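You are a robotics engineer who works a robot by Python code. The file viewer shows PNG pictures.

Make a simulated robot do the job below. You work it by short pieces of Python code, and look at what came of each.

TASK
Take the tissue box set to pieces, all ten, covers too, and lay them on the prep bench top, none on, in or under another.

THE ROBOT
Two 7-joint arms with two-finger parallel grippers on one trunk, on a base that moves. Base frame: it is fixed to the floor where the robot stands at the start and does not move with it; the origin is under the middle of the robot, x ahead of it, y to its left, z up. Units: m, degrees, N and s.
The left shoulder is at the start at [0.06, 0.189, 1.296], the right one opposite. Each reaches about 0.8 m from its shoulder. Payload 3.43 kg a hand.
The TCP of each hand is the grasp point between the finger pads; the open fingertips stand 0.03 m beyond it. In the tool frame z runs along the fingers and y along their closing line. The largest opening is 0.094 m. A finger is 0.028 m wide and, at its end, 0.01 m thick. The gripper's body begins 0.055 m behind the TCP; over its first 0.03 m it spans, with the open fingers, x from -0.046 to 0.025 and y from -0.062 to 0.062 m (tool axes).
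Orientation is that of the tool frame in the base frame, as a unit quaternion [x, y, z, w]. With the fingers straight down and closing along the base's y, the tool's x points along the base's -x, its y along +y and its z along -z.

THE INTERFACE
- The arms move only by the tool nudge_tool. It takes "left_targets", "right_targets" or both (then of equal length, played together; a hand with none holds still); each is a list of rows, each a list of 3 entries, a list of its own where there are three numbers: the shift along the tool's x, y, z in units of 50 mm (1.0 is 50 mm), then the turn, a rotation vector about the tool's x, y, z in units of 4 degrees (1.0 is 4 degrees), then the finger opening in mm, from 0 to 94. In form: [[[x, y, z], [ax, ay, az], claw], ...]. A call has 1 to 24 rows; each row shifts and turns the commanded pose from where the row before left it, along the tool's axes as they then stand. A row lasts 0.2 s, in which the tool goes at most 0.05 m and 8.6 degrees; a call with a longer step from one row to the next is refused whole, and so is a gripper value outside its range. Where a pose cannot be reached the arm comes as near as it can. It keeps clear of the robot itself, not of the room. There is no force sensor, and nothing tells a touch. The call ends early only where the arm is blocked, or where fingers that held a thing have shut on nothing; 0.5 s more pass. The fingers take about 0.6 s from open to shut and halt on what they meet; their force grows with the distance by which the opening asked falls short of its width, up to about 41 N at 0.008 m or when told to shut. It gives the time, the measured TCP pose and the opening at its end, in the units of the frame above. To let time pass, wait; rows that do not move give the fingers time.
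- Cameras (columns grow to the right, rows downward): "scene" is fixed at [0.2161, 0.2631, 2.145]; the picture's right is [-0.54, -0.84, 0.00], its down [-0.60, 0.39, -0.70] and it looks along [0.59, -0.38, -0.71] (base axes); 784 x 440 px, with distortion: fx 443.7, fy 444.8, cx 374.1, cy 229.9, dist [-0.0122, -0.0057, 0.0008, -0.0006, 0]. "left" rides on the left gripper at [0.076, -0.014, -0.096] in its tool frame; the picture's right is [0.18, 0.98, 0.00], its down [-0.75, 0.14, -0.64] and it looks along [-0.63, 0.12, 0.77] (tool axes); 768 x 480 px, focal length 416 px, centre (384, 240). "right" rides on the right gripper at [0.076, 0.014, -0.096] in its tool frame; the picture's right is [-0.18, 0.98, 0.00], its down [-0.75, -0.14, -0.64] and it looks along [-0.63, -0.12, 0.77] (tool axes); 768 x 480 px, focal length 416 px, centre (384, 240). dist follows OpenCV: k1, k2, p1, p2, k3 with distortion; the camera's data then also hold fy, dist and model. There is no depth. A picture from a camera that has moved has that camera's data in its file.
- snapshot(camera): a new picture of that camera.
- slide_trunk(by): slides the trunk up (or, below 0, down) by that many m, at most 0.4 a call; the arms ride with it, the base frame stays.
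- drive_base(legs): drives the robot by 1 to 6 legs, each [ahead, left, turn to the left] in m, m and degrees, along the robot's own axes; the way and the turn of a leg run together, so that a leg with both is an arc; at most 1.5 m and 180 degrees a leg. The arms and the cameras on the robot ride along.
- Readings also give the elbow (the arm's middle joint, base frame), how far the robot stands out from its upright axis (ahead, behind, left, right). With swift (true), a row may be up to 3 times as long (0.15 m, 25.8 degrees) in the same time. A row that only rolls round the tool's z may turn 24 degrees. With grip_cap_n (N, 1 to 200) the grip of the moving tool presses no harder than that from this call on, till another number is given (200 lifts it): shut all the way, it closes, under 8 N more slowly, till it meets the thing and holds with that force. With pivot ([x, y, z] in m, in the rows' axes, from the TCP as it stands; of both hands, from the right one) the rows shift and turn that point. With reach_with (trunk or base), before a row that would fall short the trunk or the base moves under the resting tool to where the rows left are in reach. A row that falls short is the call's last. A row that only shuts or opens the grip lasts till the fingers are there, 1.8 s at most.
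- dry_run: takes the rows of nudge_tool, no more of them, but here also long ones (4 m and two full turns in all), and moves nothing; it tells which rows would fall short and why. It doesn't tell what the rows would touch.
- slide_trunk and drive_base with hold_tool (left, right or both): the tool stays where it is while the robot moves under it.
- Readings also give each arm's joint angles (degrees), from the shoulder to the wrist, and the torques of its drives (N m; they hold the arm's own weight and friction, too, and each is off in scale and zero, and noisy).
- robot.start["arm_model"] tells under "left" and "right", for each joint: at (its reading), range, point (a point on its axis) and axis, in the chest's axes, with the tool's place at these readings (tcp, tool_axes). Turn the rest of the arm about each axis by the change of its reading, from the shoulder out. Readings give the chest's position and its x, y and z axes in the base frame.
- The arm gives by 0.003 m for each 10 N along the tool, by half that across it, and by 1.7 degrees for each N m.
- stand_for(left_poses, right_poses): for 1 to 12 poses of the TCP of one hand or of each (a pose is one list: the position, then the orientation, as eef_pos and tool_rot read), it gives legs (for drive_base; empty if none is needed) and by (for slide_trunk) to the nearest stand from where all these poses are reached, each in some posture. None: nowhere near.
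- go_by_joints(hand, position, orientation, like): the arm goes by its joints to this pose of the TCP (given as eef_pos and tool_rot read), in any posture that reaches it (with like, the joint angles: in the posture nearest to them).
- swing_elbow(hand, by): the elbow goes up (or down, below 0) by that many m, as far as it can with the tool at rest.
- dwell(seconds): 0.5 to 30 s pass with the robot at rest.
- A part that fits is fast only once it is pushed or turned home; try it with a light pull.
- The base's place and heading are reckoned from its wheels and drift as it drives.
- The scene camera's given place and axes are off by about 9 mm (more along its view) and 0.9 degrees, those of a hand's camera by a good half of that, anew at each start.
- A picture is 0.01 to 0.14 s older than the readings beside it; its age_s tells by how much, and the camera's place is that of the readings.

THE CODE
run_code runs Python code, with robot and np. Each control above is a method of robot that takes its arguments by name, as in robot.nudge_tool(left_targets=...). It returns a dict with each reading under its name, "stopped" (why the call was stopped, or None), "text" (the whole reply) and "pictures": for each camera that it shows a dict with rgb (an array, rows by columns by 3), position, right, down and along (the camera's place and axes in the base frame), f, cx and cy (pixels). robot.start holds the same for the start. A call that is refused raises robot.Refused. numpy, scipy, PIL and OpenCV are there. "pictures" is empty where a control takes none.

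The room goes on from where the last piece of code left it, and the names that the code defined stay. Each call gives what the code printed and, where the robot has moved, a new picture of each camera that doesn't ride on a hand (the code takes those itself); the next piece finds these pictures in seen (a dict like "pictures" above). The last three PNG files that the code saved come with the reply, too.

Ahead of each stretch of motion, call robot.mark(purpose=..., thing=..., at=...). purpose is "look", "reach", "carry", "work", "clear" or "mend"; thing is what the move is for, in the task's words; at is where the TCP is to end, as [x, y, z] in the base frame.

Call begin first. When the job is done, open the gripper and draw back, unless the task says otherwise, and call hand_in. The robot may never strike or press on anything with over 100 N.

Request:
begin()

```text
The code runs in /workdir/runs/start0.
time: 0.0
left_eef_pos: [0.3499, -0.0006, 1.2148]
left_tool_rot: [0.001, 1.0, 0.0, -0.001]
left_finger_gap: 0.094
left_joint angles: [-33.0, 15.9, 3.6, 115.5, 0.0, 45.0, 33.0]
left_joint torques: [0.11, -6.82, -7.58, -6.34, 0.1, -0.02, -0.04]
left_elbow: [0.1661, 0.1195, 1.5862]
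right_eef_pos: [0.2768, -0.3078, 1.1391]
right_tool_rot: [0.0, 1.0, 0.0, 0.0]
right_finger_gap: 0.0941
right_joint angles: [28.9, 4.0, 22.3, 131.8, 0.0, 21.9, -28.9]
right_joint torques: [-0.07, -7.48, -5.56, -2.91, -0.05, 0.05, 0.04]
right_elbow: [0.1566, -0.2429, 1.5801]
trunk travel left (down, up): [-0.868, 0.122]
robot x, y, heading: [0.0001, -0.001, 0.1]
stands out: [0.405, 0.23, 0.278, 0.371]
chest position: [0.0012, -0.0005, 1.2954]
chest axes: [[1.0, 0.0, -0.0009], [0.0, 1.0, 0.0008], [0.0009, -0.0008, 1.0]]
at 0 s; pictures: scene
```

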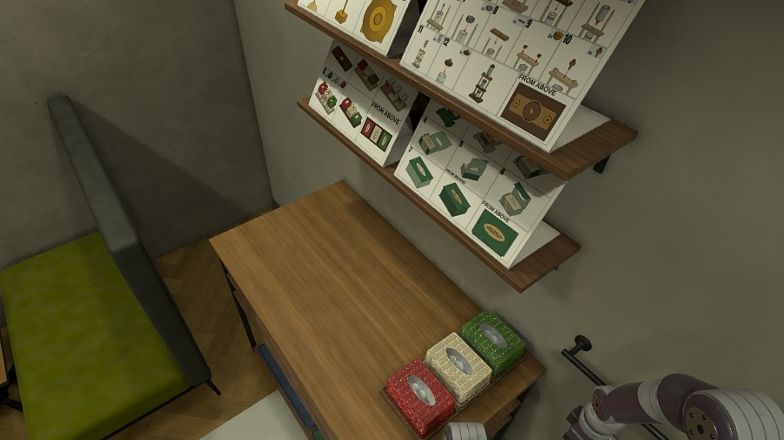

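```python
from PIL import Image
import cv2
print(robot.start.keys())
print(robot.start['arm_model'])
def save(p,name,scale=1,crop=None):
    im=Image.fromarray(np.array(p['rgb']).astype(np.uint8))
    if crop: im=im.crop(crop)
    if scale!=1: im=im.resize((int(im.width*scale),int(im.height*scale)),Image.LANCZOS)
    im.save(name)
P={}
for c in ['scene','left','right']:
    r=robot.snapshot(camera=c)
    P[c]=r['pictures'][c]
    print({k:v for k,v in P[c].items() if k!='rgb'})
save(P['left'],'l.png');save(P['right'],'r.png');save(P['scene'],'s.png',5,(360,280,570,440))
```

```text
dict_keys(['stopped', 'text', 'time', 'left_eef_pos', 'left_tool_rot', 'left_finger_gap', 'left_joint angles', 'left_joint torques', 'left_elbow', 'right_eef_pos', 'right_tool_rot', 'right_finger_gap', 'right_joint angles', 'right_joint torques', 'right_elbow', 'trunk travel left (down, up)', 'robot x, y, heading', 'stands out', 'chest position', 'chest axes', 'pictures', 'arm_model'])
{'left': {'at': [-33.0, 15.86, 3.64, 115.45, 0.0, 45.05, 33.0], 'range': [[-129.0, 129.0], [-18.0, 155.0], [-26.0, 95.0], [2.0, 147.0], [-164.0, 164.0], [-115.0, 55.0], [-172.0, 172.0]], 'point': [[0.059, 0.1898, -0.0997], [0.0589, 0.1899, 0.0003], [0.0951, 0.1664, 0.1531], [0.1669, 0.1198, 0.2912], [0.2388, 0.0731, 0.2547], [0.3481, 0.0021, 0.1249], [0.3482, 0.0021, 0.0549]], 'axis': [[-0.0009, 0.0008, 1.0], [0.5446, 0.8387, -0.0002], [0.5446, 0.8387, -0.0002], [0.5446, 0.8387, -0.0002], [-0.5942, 0.386, 0.7057], [0.5447, 0.8387, -0.0002], [-0.0009, 0.0008, 1.0]], 'slides': [False, False, False, False, False, False, False], 'tcp': [0.3483, 0.0019, -0.0801], 'tool_axes': [[-1.0, 0.0, -0.0009], [0.0, 1.0, -0.0008], [0.0009, -0.0008, -1.0]]}, 'right': {'at': [28.9, 4.05, 22.31, 131.77, 0.0, 21.87, -28.9], 'range':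 [[-129.0, 129.0], [-18.0, 155.0], [-26.0, 95.0], [2.0, 147.0], [-164.0, 164.0], [-115.0, 55.0], [-172.0, 172.0]], 'point': [[0.059, -0.1878, -0.0994], [0.0589, -0.1878, 0.0006], [0.0685, -0.193, 0.159], [0.1573, -0.242, 0.286], [0.2138, -0.2732, 0.2186], [0.2739, -0.3065, 0.048], [0.274, -0.3065, -0.022]], 'axis': [[0.0009, -0.0008, -1.0], [0.4833, 0.8755, -0.0003], [0.4833, 0.8755, -0.0003], [0.4833, 0.8755, -0.0003], [0.3269, -0.1808, -0.9276], [0.4833, 0.8755, -0.0003], [0.0009, -0.0009, -1.0]], 'slides': [False, False, False, False, False, False, False], 'tcp': [0.2741, -0.3066, -0.157], 'tool_axes': [[-1.0, 0.0, -0.0009], [0.0, 1.0, -0.0009], [0.0009, -0.0009, -1.0]]}}
{'position': array([0.2161, 0.2631, 2.145 ]), 'right': array([-0.5414, -0.8407,  0.    ]), 'down': array([-0.6005,  0.3867, -0.6999]), 'along': array([ 0.5884, -0.3789, -0.7143]), 'f': 443.7, 'cx': 374.1, 'cy': 229.9, 'fy': 444.8, 'dist': array([-0.0122, -0.0057,  0.0008, -0.0006,  0.    ]), 'model': 'radial', 'age_s': 0.048}
{'position': array([ 0.2733, -0.0141,  1.3108]), 'right': array([-0.1851,  0.9827,  0.0018]), 'down': array([0.7542, 0.1409, 0.6413]), 'along': array([ 0.63  ,  0.12  , -0.7672]), 'f': 415.6, 'cx': 384.0, 'cy': 240.0, 'age_s': 0.035}
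{'position': array([ 0.1994, -0.2946,  1.2341]), 'right': array([1.834e-01, 9.830e-01, 3.000e-04]), 'down': array([ 0.7557, -0.1411,  0.6396]), 'along': array([ 0.6287, -0.117 , -0.7687]), 'f': 415.6, 'cx': 384.0, 'cy': 240.0, 'age_s': 0.045}
at 0 s; pictures: l.png, r.png, s.png
```

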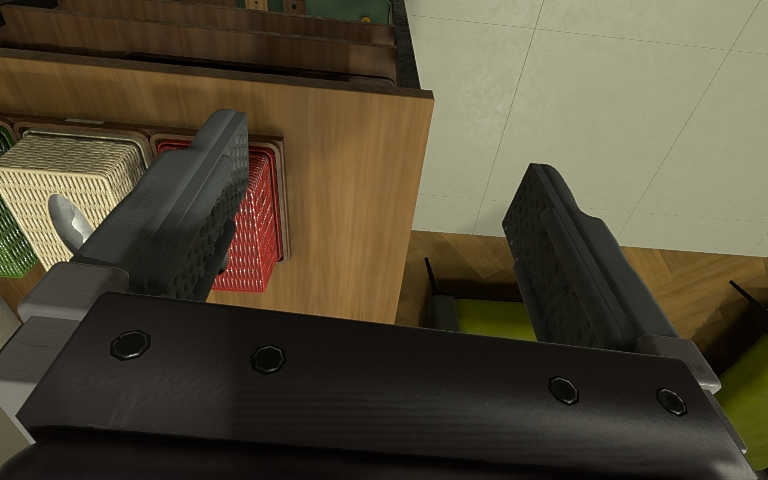

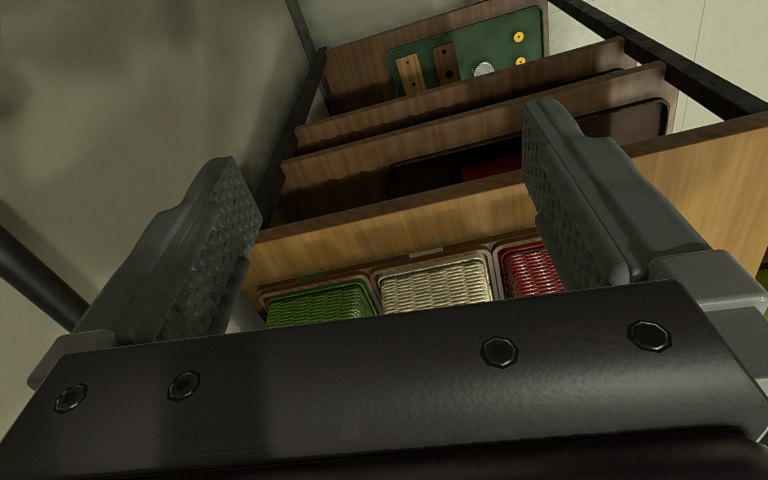

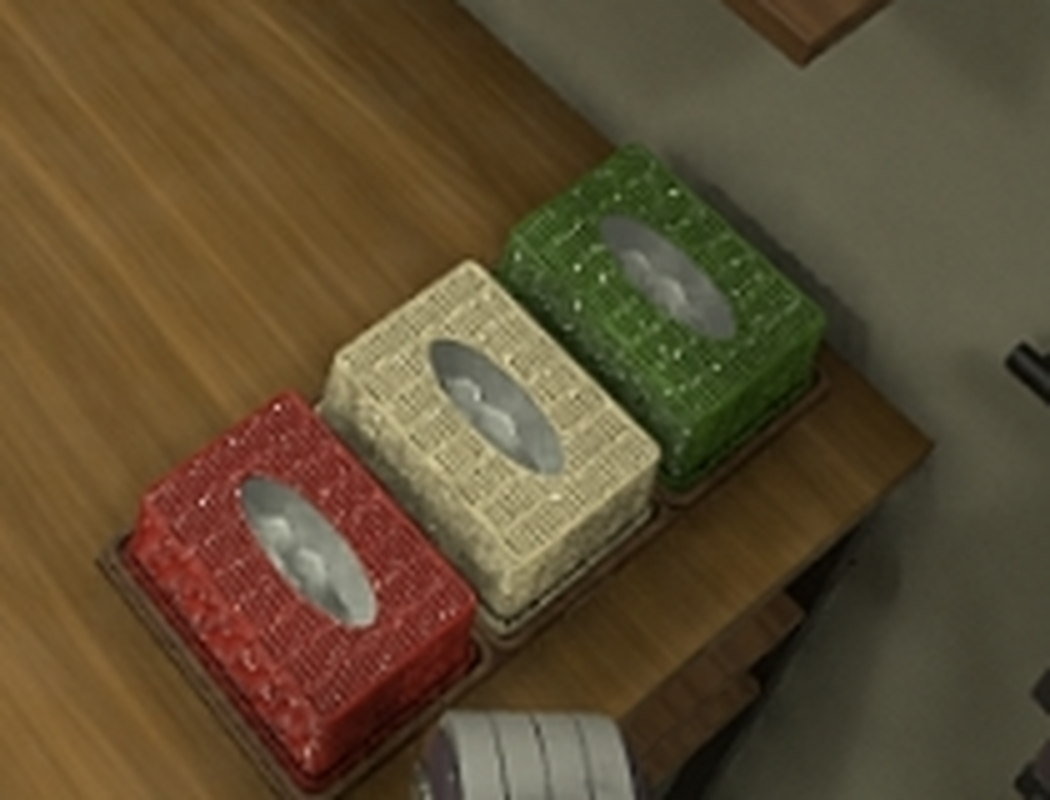

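```python
save(P['scene'],'s.png',8,(295,30,425,175))
save(P['scene'],'s2.png',6,(390,90,570,280))
save(P['left'],'l.png',3,(0,60,330,320))
```

```text
at 0 s; pictures: s.png, s2.png, l.png
```

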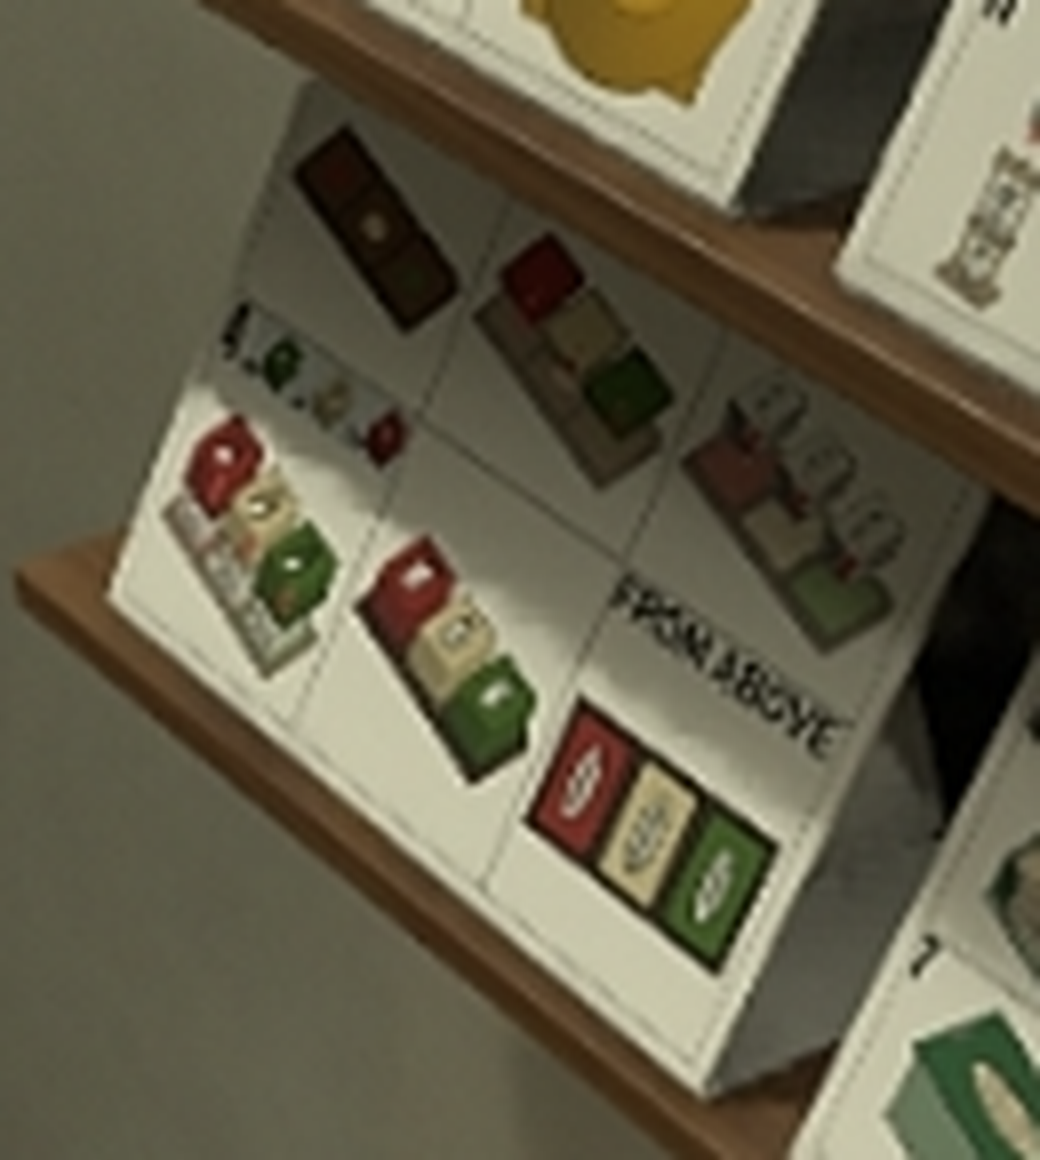

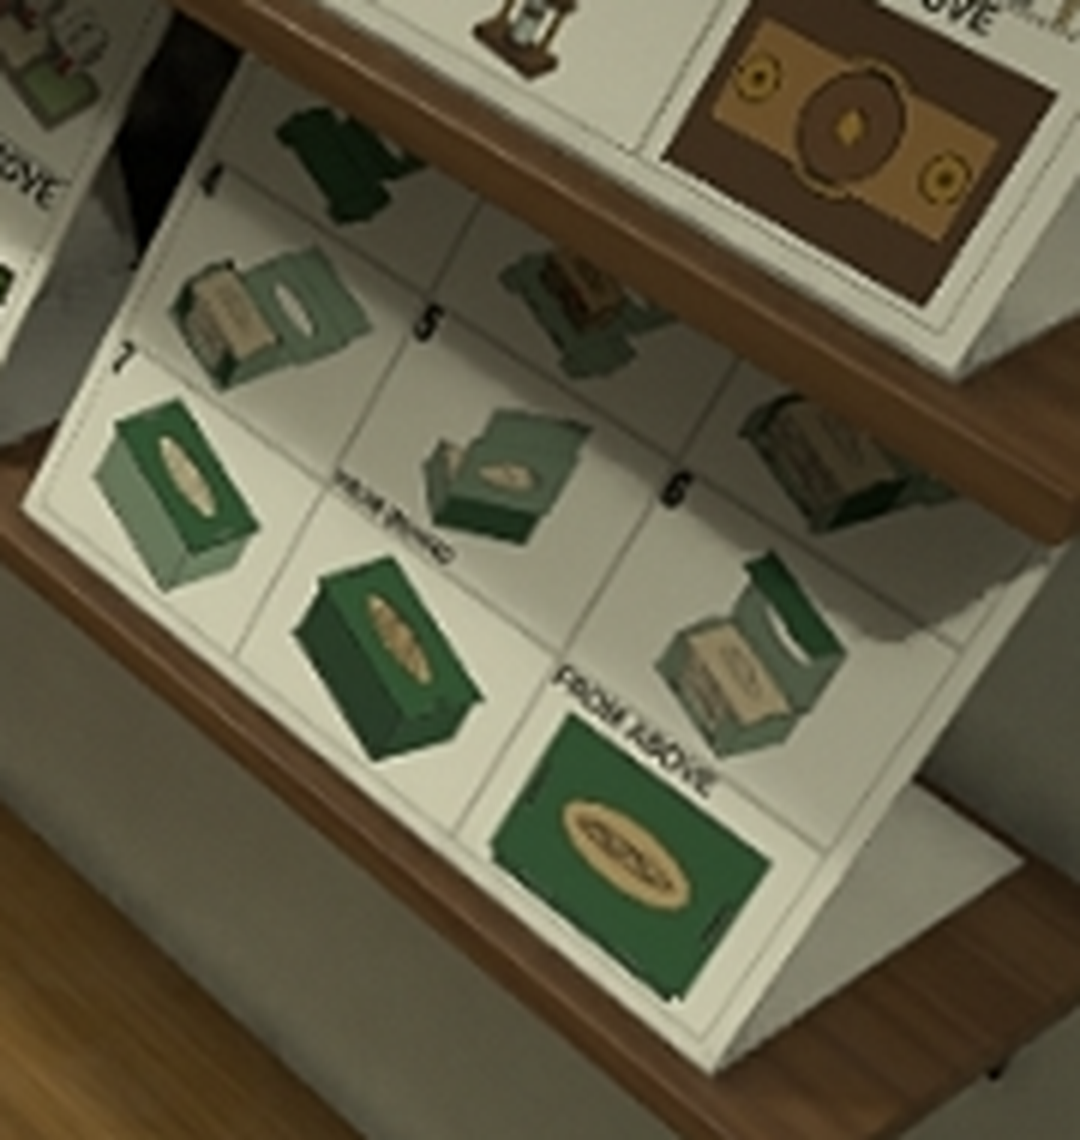

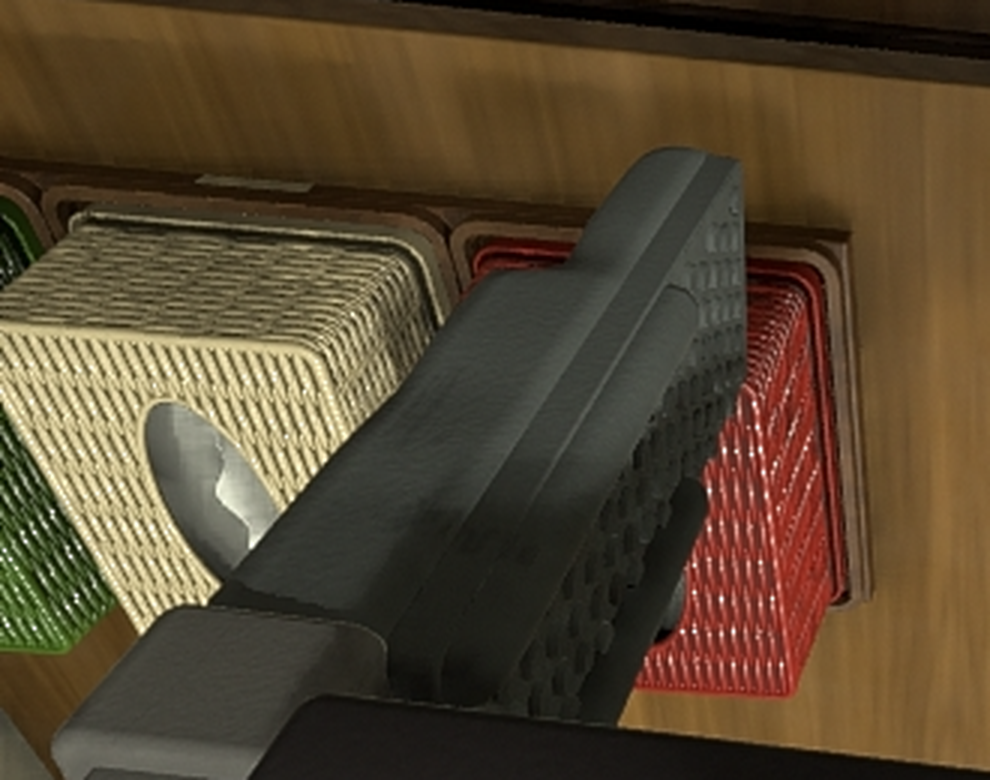

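```python
from scipy.spatial.transform import Rotation as Rot
np.set_printoptions(precision=4,suppress=True)
def ray(p,u,v):
    if 'dist' in p:
        K=np.array([[p['f'],0,p['cx']],[0,p.get('fy',p['f']),p['cy']],[0,0,1]])
        x,y=cv2.undistortPoints(np.array([[[u,v]]],float),K,np.array(p['dist']))[0,0]
    else: x=(u-p['cx'])/p['f'];y=(v-p['cy'])/p['f']
    d=x*np.array(p['right'])+y*np.array(p['down'])+np.array(p['along'])
    return np.array(p['position']),d/np.linalg.norm(d)
def onz(p,u,v,z):
    o,d=ray(p,u,v);return o+d*(z-o[2])/d[2]
def tri(*obs):
    A=np.zeros((3,3));b=np.zeros(3);rs=[ray(*o) for o in obs]
    for o,d in rs:
        M=np.eye(3)-np.outer(d,d);A+=M;b+=M@o
    X=np.linalg.solve(A,b)
    return X,[float(np.linalg.norm(np.cross(X-o,d)).round(4)) for o,d in rs]
def proj(p,X):
    d=np.array(X)-p['position'];z=d@p['along'];x=d@p['right']/z;y=d@p['down']/z
    if 'dist' in p:
        k1,k2,p1,p2,k3=p['dist'];r2=x*x+y*y;s=1+k1*r2+k2*r2*r2
        x,y=x*s+2*p1*x*y+p2*(r2+2*x*x),y*s+p1*(r2+2*y*y)+2*p2*x*y
    return np.array([p['cx']+p['f']*x,p['cy']+p.get('fy',p['f'])*y])
S,L,R=P['scene'],P['left'],P['right']
s=lambda u,v:(S,360+u/5,280+v/5)
l=lambda u,v:(L,u/3,60+v/3)
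print('cream near-left top',tri(s(515,562),l(315,348)))
print('red far-left top',tri(s(143,497),l(792,692)))
print('red near-left top',tri(s(318,718),l(748,388)))
print('tray far-left',tri(s(97,560),l(872,600)))
print('cream oval near',tri(s(555,472),l(160,402)))
print('bench near right',tri(s(932,442),(R,256,240)))
for z in (0.8,0.85,0.9):
    print(z,[onz(S,*uv,z) for uv in [(209,238),(343,180),(546,368),(325,440)]],onz(L,433,98,z),onz(L,0,58,z),onz(L,396,320,z))
```

```text
cream near-left top (array([ 0.5319, -0.2366,  0.9607]), [0.004, 0.004])
red far-left top (array([ 0.6822, -0.0888,  0.9461]), [0.0028, 0.0028])
red near-left top (array([ 0.53  , -0.1012,  0.9451]), [0.006, 0.006])
tray far-left (array([ 0.6941, -0.0666,  0.8708]), [0.0038, 0.0038])
cream oval near (array([ 0.5572, -0.2862,  0.9688]), [0.0038, 0.0038])
bench near right (array([ 0.4678, -0.5052,  0.8869]), [0.0187, 0.0187])
0.8 [array([1.6577, 0.1545, 0.8   ]), array([ 1.6838, -0.5056,  0.8   ]), array([ 0.4916, -0.5816,  0.8   ]), array([0.6846, 0.1309, 0.8   ])] [0.4549 0.0831 0.8   ] [ 0.5024 -0.4276  0.8   ] [0.8842 0.1252 0.8   ]
0.85 [array([1.6041, 0.1585, 0.85  ]), array([ 1.6293, -0.4771,  0.85  ]), array([ 0.4813, -0.5502,  0.85  ]), array([0.6672, 0.1358, 0.85  ])] [0.4371 0.0736 0.85  ] [ 0.4799 -0.3871  0.85  ] [0.8244 0.1115 0.85  ]
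0.9 [array([1.5505, 0.1625, 0.9   ]), array([ 1.5747, -0.4485,  0.9   ]), array([ 0.4711, -0.5188,  0.9   ]), array([0.6498, 0.1407, 0.9   ])] [0.4193 0.0641 0.9   ] [ 0.4575 -0.3466  0.9   ] [0.7646 0.0979 0.9   ]
at 0 s; pictures: none, as the robot has not moved
```

```python
for n,pts in dict(red=[(143,497),(292,391),(478,598),(318,718),(245,475),(370,626)],cream=[(335,358),(472,260),(662,450),(515,562),(435,340),(557,473)],green=[(509,232),(636,140),(829,318),(693,425),(604,217),(732,338)]).items():
    X=np.array([onz(*s(*q),0.955) for q in pts]);print(n,X[:,:2].tolist(),'\n',[np.linalg.norm(X[i]-X[(i+1)%4]).round(4) for i in range(4)],np.linalg.norm(X[4]-X[5]),X[:4].mean(0),X[4:].mean(0))
# wall plane
a=onz(S,546,368,.86);b=onz(S,343,180,.86);e=(b-a)/np.linalg.norm(b-a);n=np.array([-e[1],e[0],0])
def onplane(p,u,v,a,n):
    o,d=ray(p,u,v);return o+d*((a-o)@n)/(d@n)
print('wall corner floor',onz(S,275,205,0), a,b)
for off in (0,0.03,0.06):
    w=onplane(S,580,245,a-n*off,n);print('low shelf',w,onz(S,521,286,w[2]),onz(S,297,100,w[2]))
    w=onplane(S,638,132,a-n*off,n);print('hi shelf',w,onz(S,560,176,w[2]))
    print('rail',onplane(S,583,343,a-n*off,n))
print('sofa leg',onz(S,219,394,0),'seat',onz(S,210,377,.3),onz(S,190,388,.42),onz(S,30,438,.45),'back top',onz(S,135,245,.9),onz(S,110,250,.9),onz(S,68,95,.9))
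print('rug',onz(S,277,390,0),onz(S,200,438,0))
print('left cam: sofa leg',onz(L,427,258,0),onz(L,730,282,0),onz(L,415,230,0),onz(L,768,258,0))
save(S,'s.png',2)
```

```text
red [[0.6780642416058703, -0.08322904603933118], [0.6848745869351237, -0.19319648159730562], [0.5303095037736688, -0.20471334760908705], [0.5263542799491399, -0.09204057076150657], [0.6574934831508381, -0.13943330436976242], [0.5502069199424661, -0.14543887891980833]] 
 [np.float64(0.1102), np.float64(0.155), np.float64(0.1127), np.float64(0.152)] 0.10745451861480823 [ 0.6049 -0.1433  0.955 ] [ 0.6039 -0.1424  0.955 ]
cream [[0.688172289844989, -0.22739375188946126], [0.6952928631527022, -0.33854247782037616], [0.5396465243507874, -0.34977328299012034], [0.5348490962132104, -0.23510157619559213], [0.6652176995389406, -0.28475784380913327], [0.5618633595283866, -0.28964148047732485]] 
 [np.float64(0.1114), np.float64(0.1561), np.float64(0.1148), np.float64(0.1535)] 0.10346965500147424 [ 0.6145 -0.2877  0.955 ] [ 0.6135 -0.2872  0.955 ]
green [[0.6981317774010108, -0.3706436082101371], [0.705959100475688, -0.4838503090444095], [0.5477148198736643, -0.4934747985738984], [0.541326975901856, -0.37568385950945027], [0.6742100904608244, -0.42753970594456503], [0.5698011759165194, -0.4347743624661011]] 
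 [np.float64(0.1135), np.float64(0.1585), np.float64(0.118), np.float64(0.1569)] 0.10465926471796269 [ 0.6233 -0.4309  0.955 ] [ 0.622  -0.4312  0.955 ]
wall corner floor [ 2.577  -0.4129  0.    ] [ 0.4793 -0.5439  0.86  ] [ 1.6183 -0.4713  0.86  ]
low shelf [ 0.5508 -0.5394  1.3631] [ 0.5405 -0.3302  1.3631] [ 1.5335 -0.2676  1.3631]
hi shelf [ 0.5454 -0.5397  1.6817] [ 0.5356 -0.3109  1.6817]
rail [ 0.4302 -0.547   1.0779]
low shelf [ 0.563  -0.5686  1.3345] [ 0.5523 -0.3518  1.3345] [ 1.5815 -0.287   1.3345]
hi shelf [ 0.5574 -0.569   1.6648] [ 0.5473 -0.3319  1.6648]
rail [ 0.438  -0.5766  1.039 ]
low shelf [ 0.5752 -0.5979  1.306 ] [ 0.5641 -0.3735  1.306 ] [ 1.6296 -0.3063  1.306 ]
hi shelf [ 0.5694 -0.5983  1.6479] [ 0.5589 -0.3528  1.6479]
rail [ 0.4458 -0.6062  1.0001]
sofa leg [1.4419 0.3921 0.    ] seat [1.3667 0.3816 0.3   ] [1.2895 0.4576 0.42  ] [1.3984 1.0153 0.45  ] back top [1.6682 0.4126 0.9   ] [1.6931 0.4983 0.9   ] [3.0777 0.4806 0.9   ]
rug [1.305  0.1402 0.    ] [1.2849 0.5381 0.    ]
left cam: sofa leg [1.4144 0.3898 0.    ] [1.3059 1.767  0.    ] [1.2751 0.304  0.    ] [1.1468 1.8232 0.    ]
at 0 s; pictures: s.png
```

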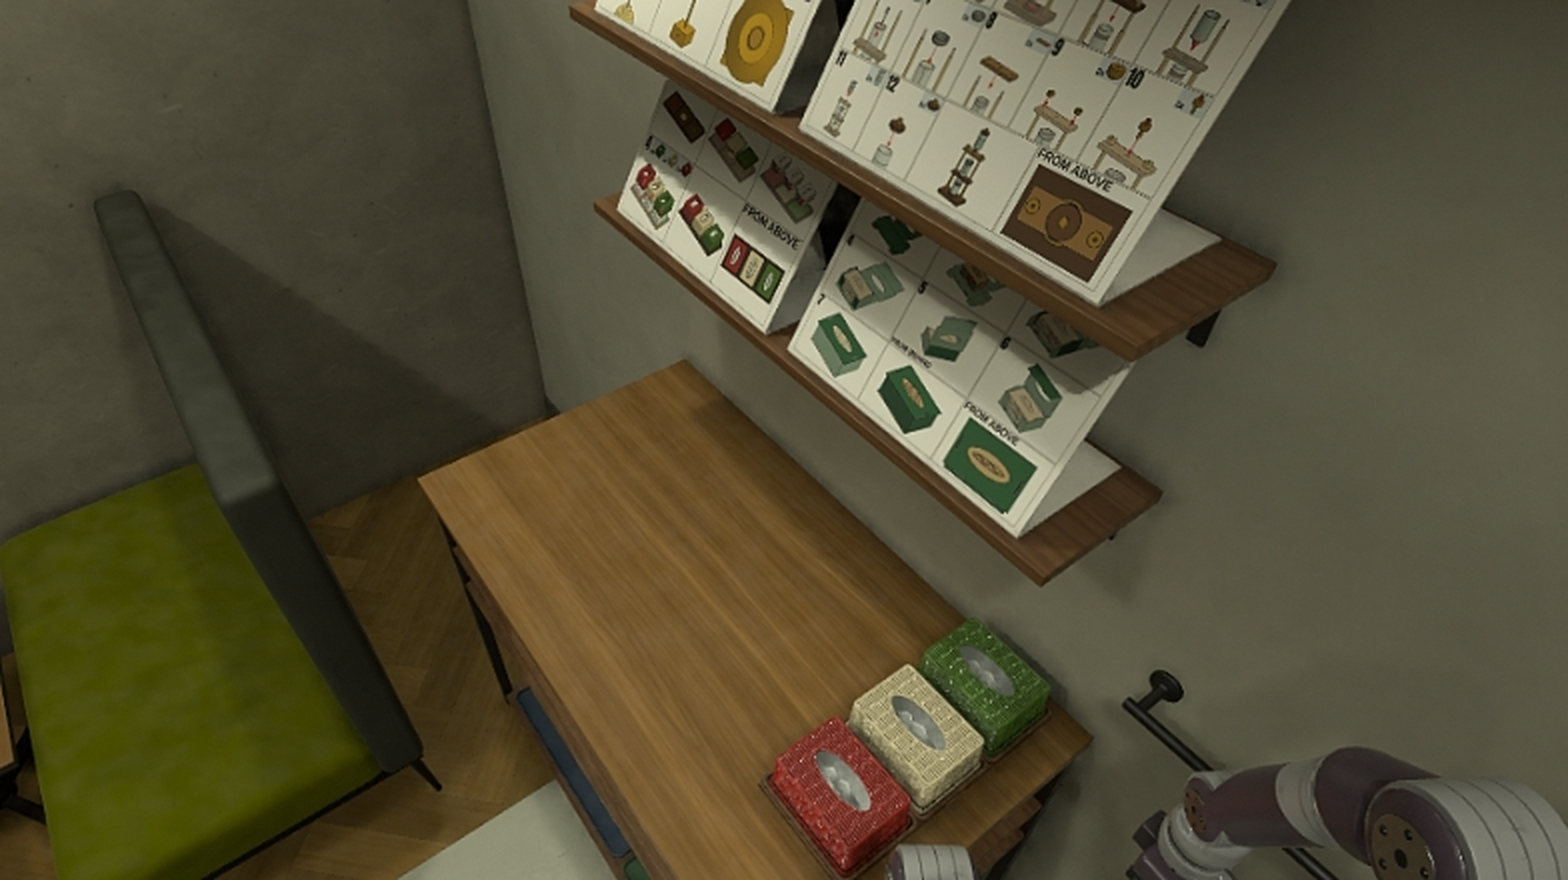

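```python
import time
t=time.time()
for pos in [(0.62,-0.39,0.97),(0.9,-0.1,0.9),(0.2,0.1,0.15),(0.26,0.0,0.15),(0.30,0.0,0.15),(0.34,0.0,0.15),(0.22,0.24,0.15),(0.26,0.28,0.15),(0.3,0.32,0.15)]:
    try:
        r=robot.stand_for(left_poses=[list(pos)+[0,1,0,0]])
        print(pos,r['text'][:300],time.time()-t)
    except Exception as e: print(pos,e)
```

```text
(0.62, -0.39, 0.97) legs: [[0.075, -0.15, 0.0], [0.0, 0.0, -60.0]]
by: 0.0 0.5309832096099854
(0.9, -0.1, 0.9) legs: [[0.525, 0.375, 0.0], [0.0, 0.0, -90.0]]
by: -0.1 1.19584059715271
(0.2, 0.1, 0.15) legs: [[-0.075, -0.15, 0.0]]
by: -0.6 1.6479597091674805
(0.26, 0.0, 0.15) legs: [[-0.075, 0.0, 0.0]]
by: -0.6 2.0548036098480225
(0.3, 0.0, 0.15) legs: [[-0.075, 0.0, 0.0]]
by: -0.7 2.4777910709381104
(0.34, 0.0, 0.15) legs: []
by: -0.7 2.9106948375701904
(0.22, 0.24, 0.15) legs: [[0.0, 0.0, -15.0]]
by: -0.5 3.2342593669891357
(0.26, 0.28, 0.15) legs: []
by: -0.6 3.661043882369995
(0.3, 0.32, 0.15) legs: []
by: -0.6 4.029284715652466
at 0 s; pictures: scene
```

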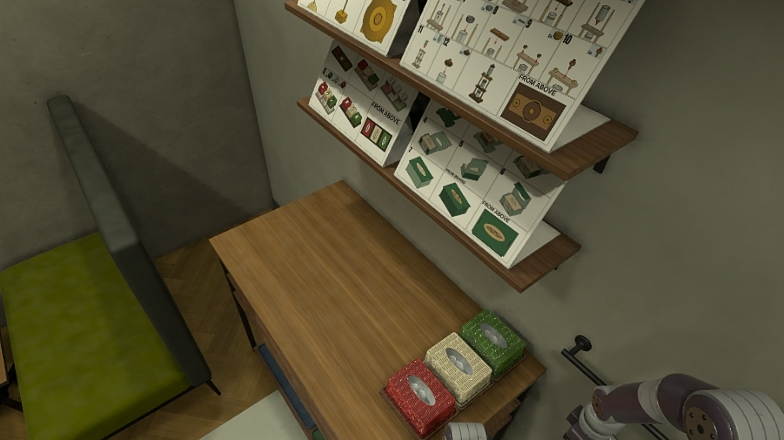

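```python
def toolR(yaw=0,pitch=0,roll=0):
    # fingers down; yaw about base z; pitch>0 leans fingertips forward (about closing axis)
    return Rot.from_euler('z',yaw,degrees=True)*Rot.from_euler('y',-pitch,degrees=True)*Rot.from_euler('x',roll,degrees=True)*Rot.from_quat([0,1,0,0])
for ang in (0,15,30,45,60,75,90):
    lo,hi=0.2,0.48
    for i in range(6):
        m=(lo+hi)/2
        pos=[m*np.cos(np.radians(ang)),m*np.sin(np.radians(ang)),0.12]
        r=robot.stand_for(left_poses=[pos+list(toolR(ang,-20).as_quat())])
        if r.get('legs')==[]: hi=m
        else: lo=m
    print(ang,round(hi,3))
```

```text
0 0.292
15 0.296
30 0.327
45 0.366
60 0.305
75 0.274
90 0.266
at 0 s; pictures: scene
```

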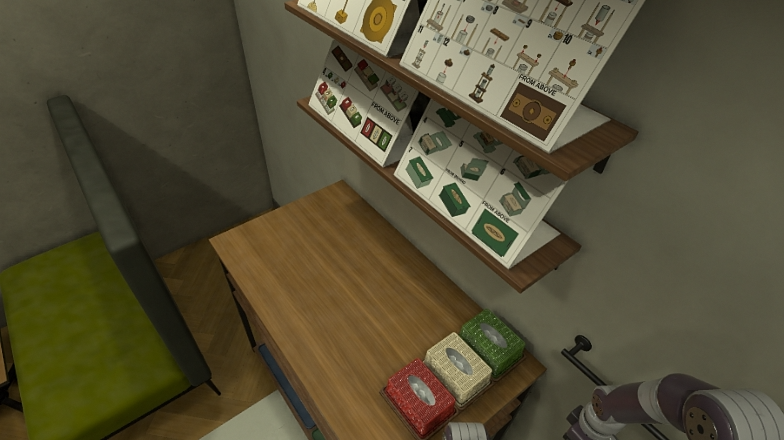

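```python
AM=robot.start['arm_model']
st=robot.start
def fk(hand,q):
    m=AM[hand];pts=[np.array(p) for p in m['point']]+[np.array(m['tcp'])];ax=[np.array(a)/np.linalg.norm(a) for a in m['axis']];T=np.array(m['tool_axes']).T
    for i in range(7):
        Rr=Rot.from_rotvec(ax[i]*np.radians(q[i]-m['at'][i])).as_matrix()
        for j in range(i+1,8): pts[j]=pts[i]+Rr@(pts[j]-pts[i])
        for j in range(i+1,7): ax[j]=Rr@ax[j]
        T=Rr@T
    return np.array(pts),T
def armpts(r,hand='right'):
    p,T=fk(hand,r[hand+'_joint angles']);C=np.array(r['chest axes']).T
    return np.array(r['chest position'])+p@C.T
print(armpts(st))
def pose(r,hand='right'): return np.array(r[hand+'_eef_pos']),Rot.from_quat(r[hand+'_tool_rot'])
def rows_from(p0,R0,poses):
    rows=[]
    for p,Rr,g in poses:
        rows.append([(R0.inv().apply(np.array(p)-p0)/0.05).tolist(),(np.degrees((R0.inv()*Rr).as_rotvec())/4).tolist(),float(g)]);p0=np.array(p);R0=Rr
    return rows
p0,R0=pose(st)
r=robot.dry_run(right_targets=rows_from(p0,R0,[((0.61,-0.39,0.97),toolR(4,30),60)]))
print(r['text'],r.keys())
save(R,'r.png',3,(230,200,600,340))
save(R,'r2.png',5,(150,140,290,300))
save(R,'r3.png',5,(500,80,640,240))
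```

```text
[[ 0.0601 -0.1882  1.1958]
 [ 0.0601 -0.1883  1.2958]
 [ 0.0697 -0.1936  1.4542]
 [ 0.1585 -0.2426  1.5812]
 [ 0.215  -0.2738  1.5137]
 [ 0.275  -0.307   1.3431]
 [ 0.2751 -0.3069  1.2731]
 [ 0.275  -0.3069  1.1381]]
every row is in reach dict_keys(['stopped', 'text', 'every row is in reach', 'pictures'])
at 0 s; pictures: scene, r.png, r2.png, r3.png
```

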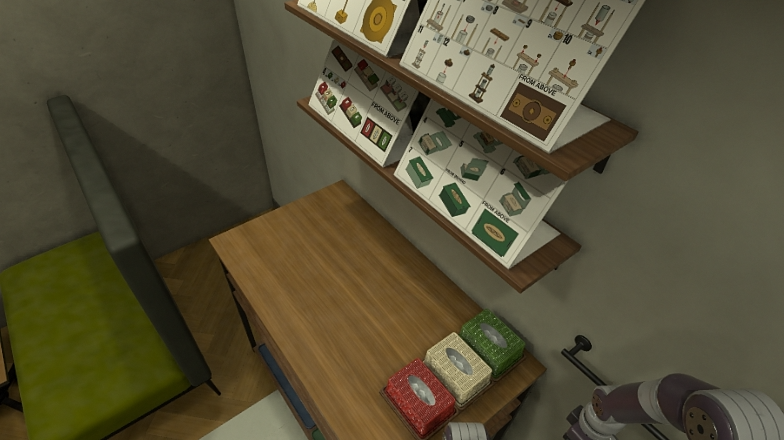

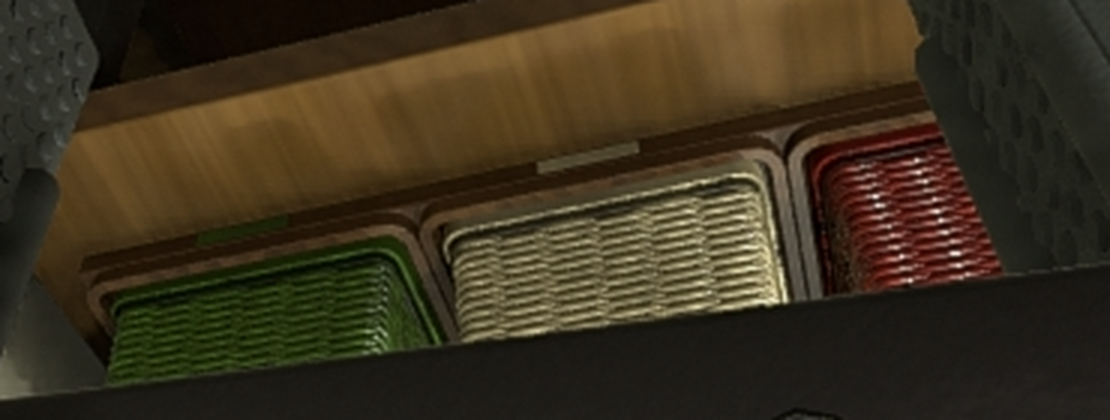

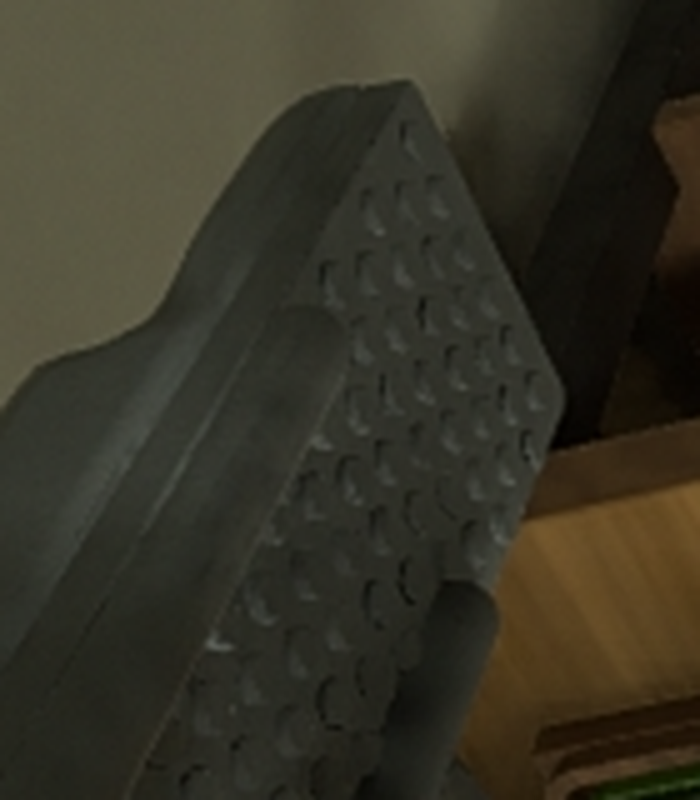

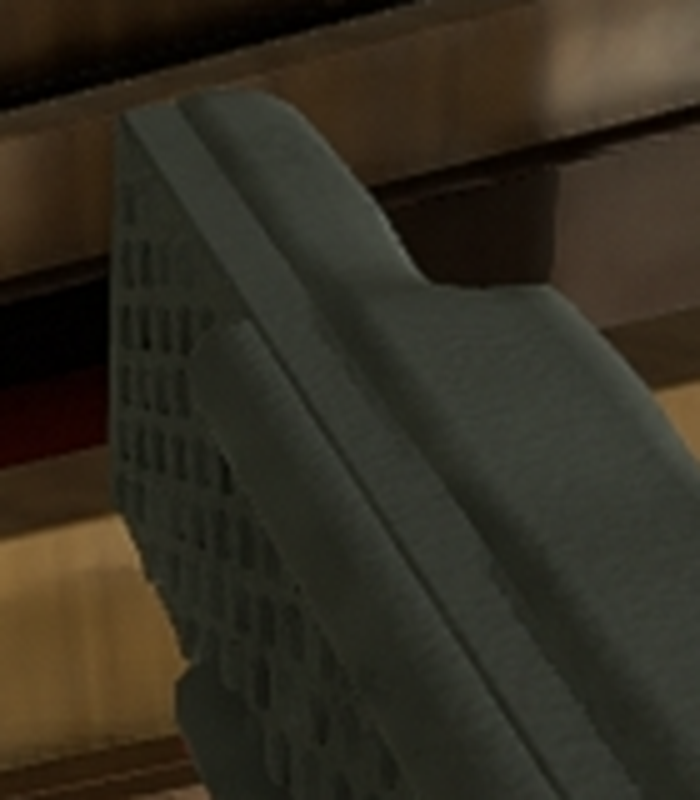

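```python
print('foot',onz(R,322,48,0),'wall-floor',onz(R,298,0,0),onz(R,316,52,0))
print('edge',onz(R,260,243,.86),onz(R,520,183,.86),onz(R,760,127,.86))
# camera in tool frame
def camtool(r,hand='right',p=None):
    p=p or r['pictures'][hand];p0,R0=pose(r,hand)
    return R0.inv().apply(p['position']-p0),R0.inv().as_matrix()@np.array([p['right'],p['down'],p['along']]).T
r=robot.snapshot(camera='right');print(r['text'])
ct,cR=camtool(st,'right',R);print(ct,cR)
pt=dict(position=ct,right=cR[:,0],down=cR[:,1],along=cR[:,2],f=415.6,cx=384,cy=240)
for X,uv in [((.014,-.047,.03),(150+411/5,140+80/5)),((-.014,-.047,.03),(150+568/5,140+402/5)),((.014,.047,.03),(500+118/5,80+112/5)),((-.014,.047,.03),(500+110/5,80+495/5))]:
    print(proj(pt,X),uv)
```

```text
foot [ 0.4919 -0.5247  0.    ] wall-floor [ 0.3668 -0.5537  0.    ] [ 0.499  -0.5442  0.    ]
edge [ 0.4831 -0.496   0.86  ] [ 0.455  -0.1967  0.86  ] [0.4333 0.0272 0.86  ]
taken
[ 0.0774  0.0132 -0.095 ] [[-0.1834 -0.7557 -0.6287]
 [ 0.983  -0.1411 -0.117 ]
 [-0.0003 -0.6396  0.7687]]
[245.6903 171.5685] (232.2, 156.0)
[274.1406 233.8284] (263.6, 220.4)
[525.1088 124.1046] (523.6, 102.4)
[522.7703 196.527 ] (522.0, 179.0)
at 0 s; pictures: none, as the robot has not moved
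```

```python
V={}  # name -> dict(pic, reading)
def snap(name,hand='right'):
    p=robot.snapshot(camera=hand)['pictures'][hand];V[name]=dict(pic=p,rd=cur,hand=hand);return p
V['r0']=dict(pic=R,rd=st,hand='right');V['l0']=dict(pic=L,rd=st,hand='left')
robot.mark(purpose='reach',thing='green cover',at=[0.62,-0.39,0.97])
cur=robot.drive_base(legs=[[0.14,0,0]])
print(cur['text'])
save(snap('r1'),'r.png',2);save(snap('l1','left'),'l.png',2)
```

```text
time: 1.9
left_eef_pos: [0.4895, 0.0014, 1.2154]
left_tool_rot: [-0.002, 1.0, 0.0, -0.001]
left_finger_gap: 0.094
left_joint angles: [-33.0, 15.9, 3.6, 115.4, 0.0, 45.1, 33.0]
left_joint torques: [-0.73, -6.53, -7.25, -6.01, 0.02, -0.09, 0.02]
left_elbow: [0.3067, 0.1176, 1.5854]
right_eef_pos: [0.4163, -0.3065, 1.1367]
right_tool_rot: [-0.002, 1.0, 0.0, -0.001]
right_finger_gap: 0.0941
right_joint angles: [29.0, 4.1, 22.3, 131.7, 0.0, 22.0, -29.1]
right_joint torques: [0.28, -7.55, -5.62, -2.91, 0.03, -0.01, 0.01]
right_elbow: [0.2966, -0.2417, 1.5842]
trunk travel left (down, up): [-0.868, 0.122]
robot x, y, heading: [0.1368, 0.0028, 0.5]
stands out: [0.405, 0.246, 0.278, 0.371]
chest position: [0.1394, -0.001, 1.2953]
chest axes: [[1.0, 0.0034, -0.0013], [-0.0034, 1.0, 0.0008], [0.0013, -0.0008, 1.0]]
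at 2 s; pictures: scene, r.png, l.png
```

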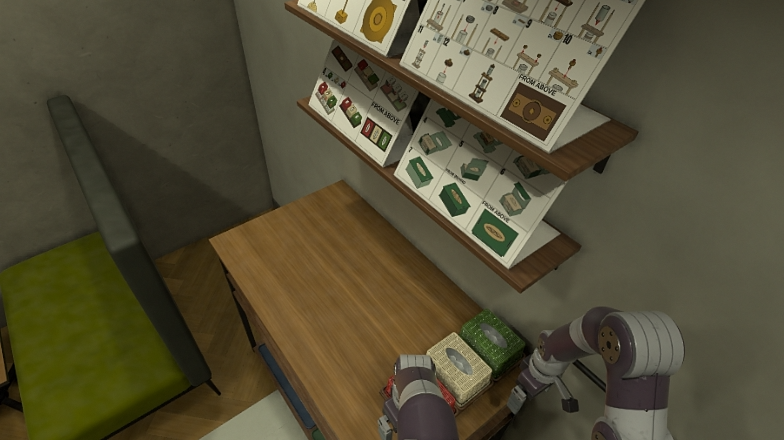

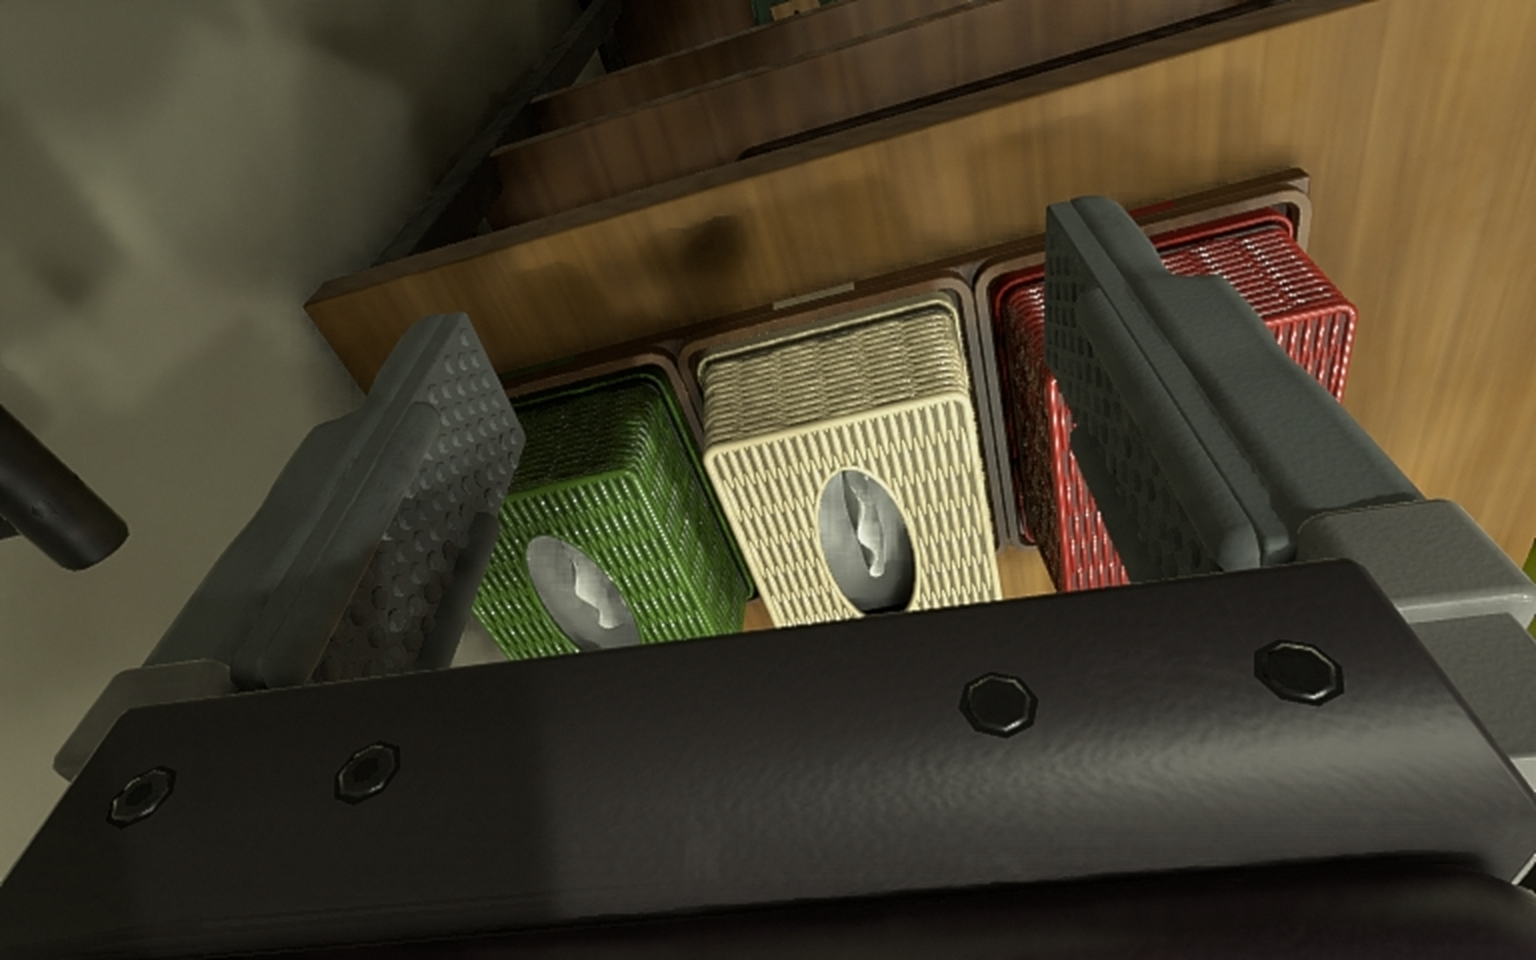

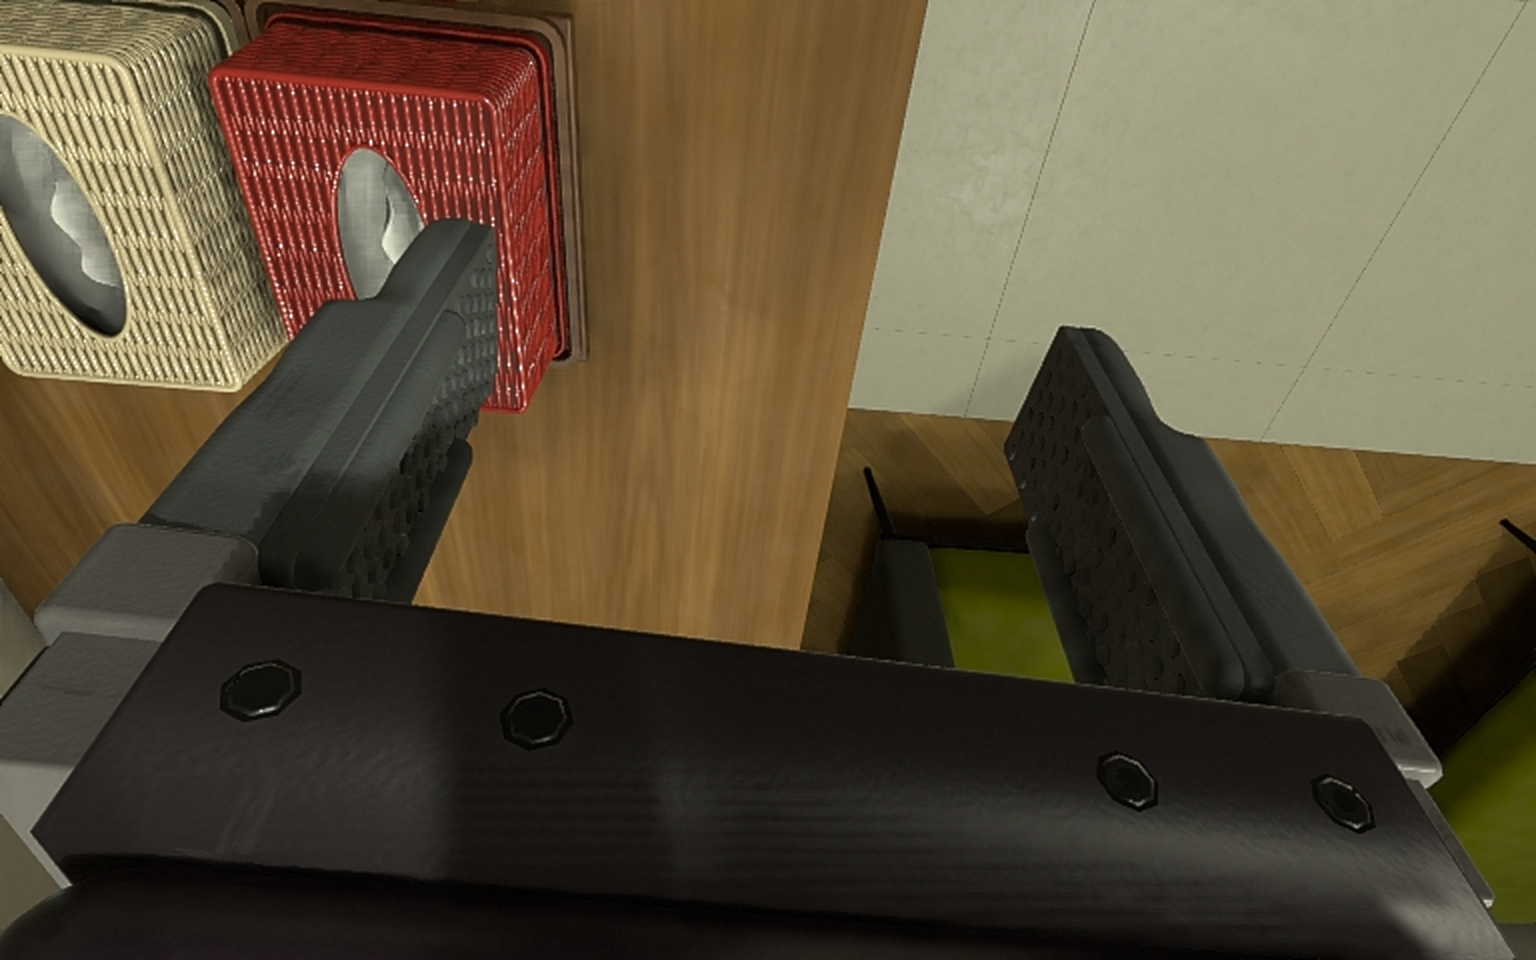

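```python
from PIL import ImageDraw
def zoom(p,name,crop,scale,lines=(),pts=(),gamma=1.0,grid=True):
    a=np.array(p['rgb']).astype(float)/255
    im=Image.fromarray((255*a**gamma).astype(np.uint8)).crop(crop);im=im.resize((int(im.width*scale),int(im.height*scale)),Image.BICUBIC);d=ImageDraw.Draw(im)
    T=lambda uv:((uv[0]-crop[0])*scale,(uv[1]-crop[1])*scale)
    for ln in lines: d.line([T(proj(p,X)) for X in ln],fill=(0,255,255),width=1)
    for X in pts:
        x,y=T(proj(p,X));d.ellipse([x-3,y-3,x+3,y+3],outline=(255,0,255))
    im.save(name)
zoom(V['r1']['pic'],'a.png',(230,110,540,340),5,gamma=.75)
zoom(V['l1']['pic'],'b.png',(0,0,310,220),5,gamma=.75)
zoom(V['r1']['pic'],'c.png',(500,60,720,220),5,gamma=.75)
```

```text
at 2 s; pictures: a.png, b.png, c.png
```

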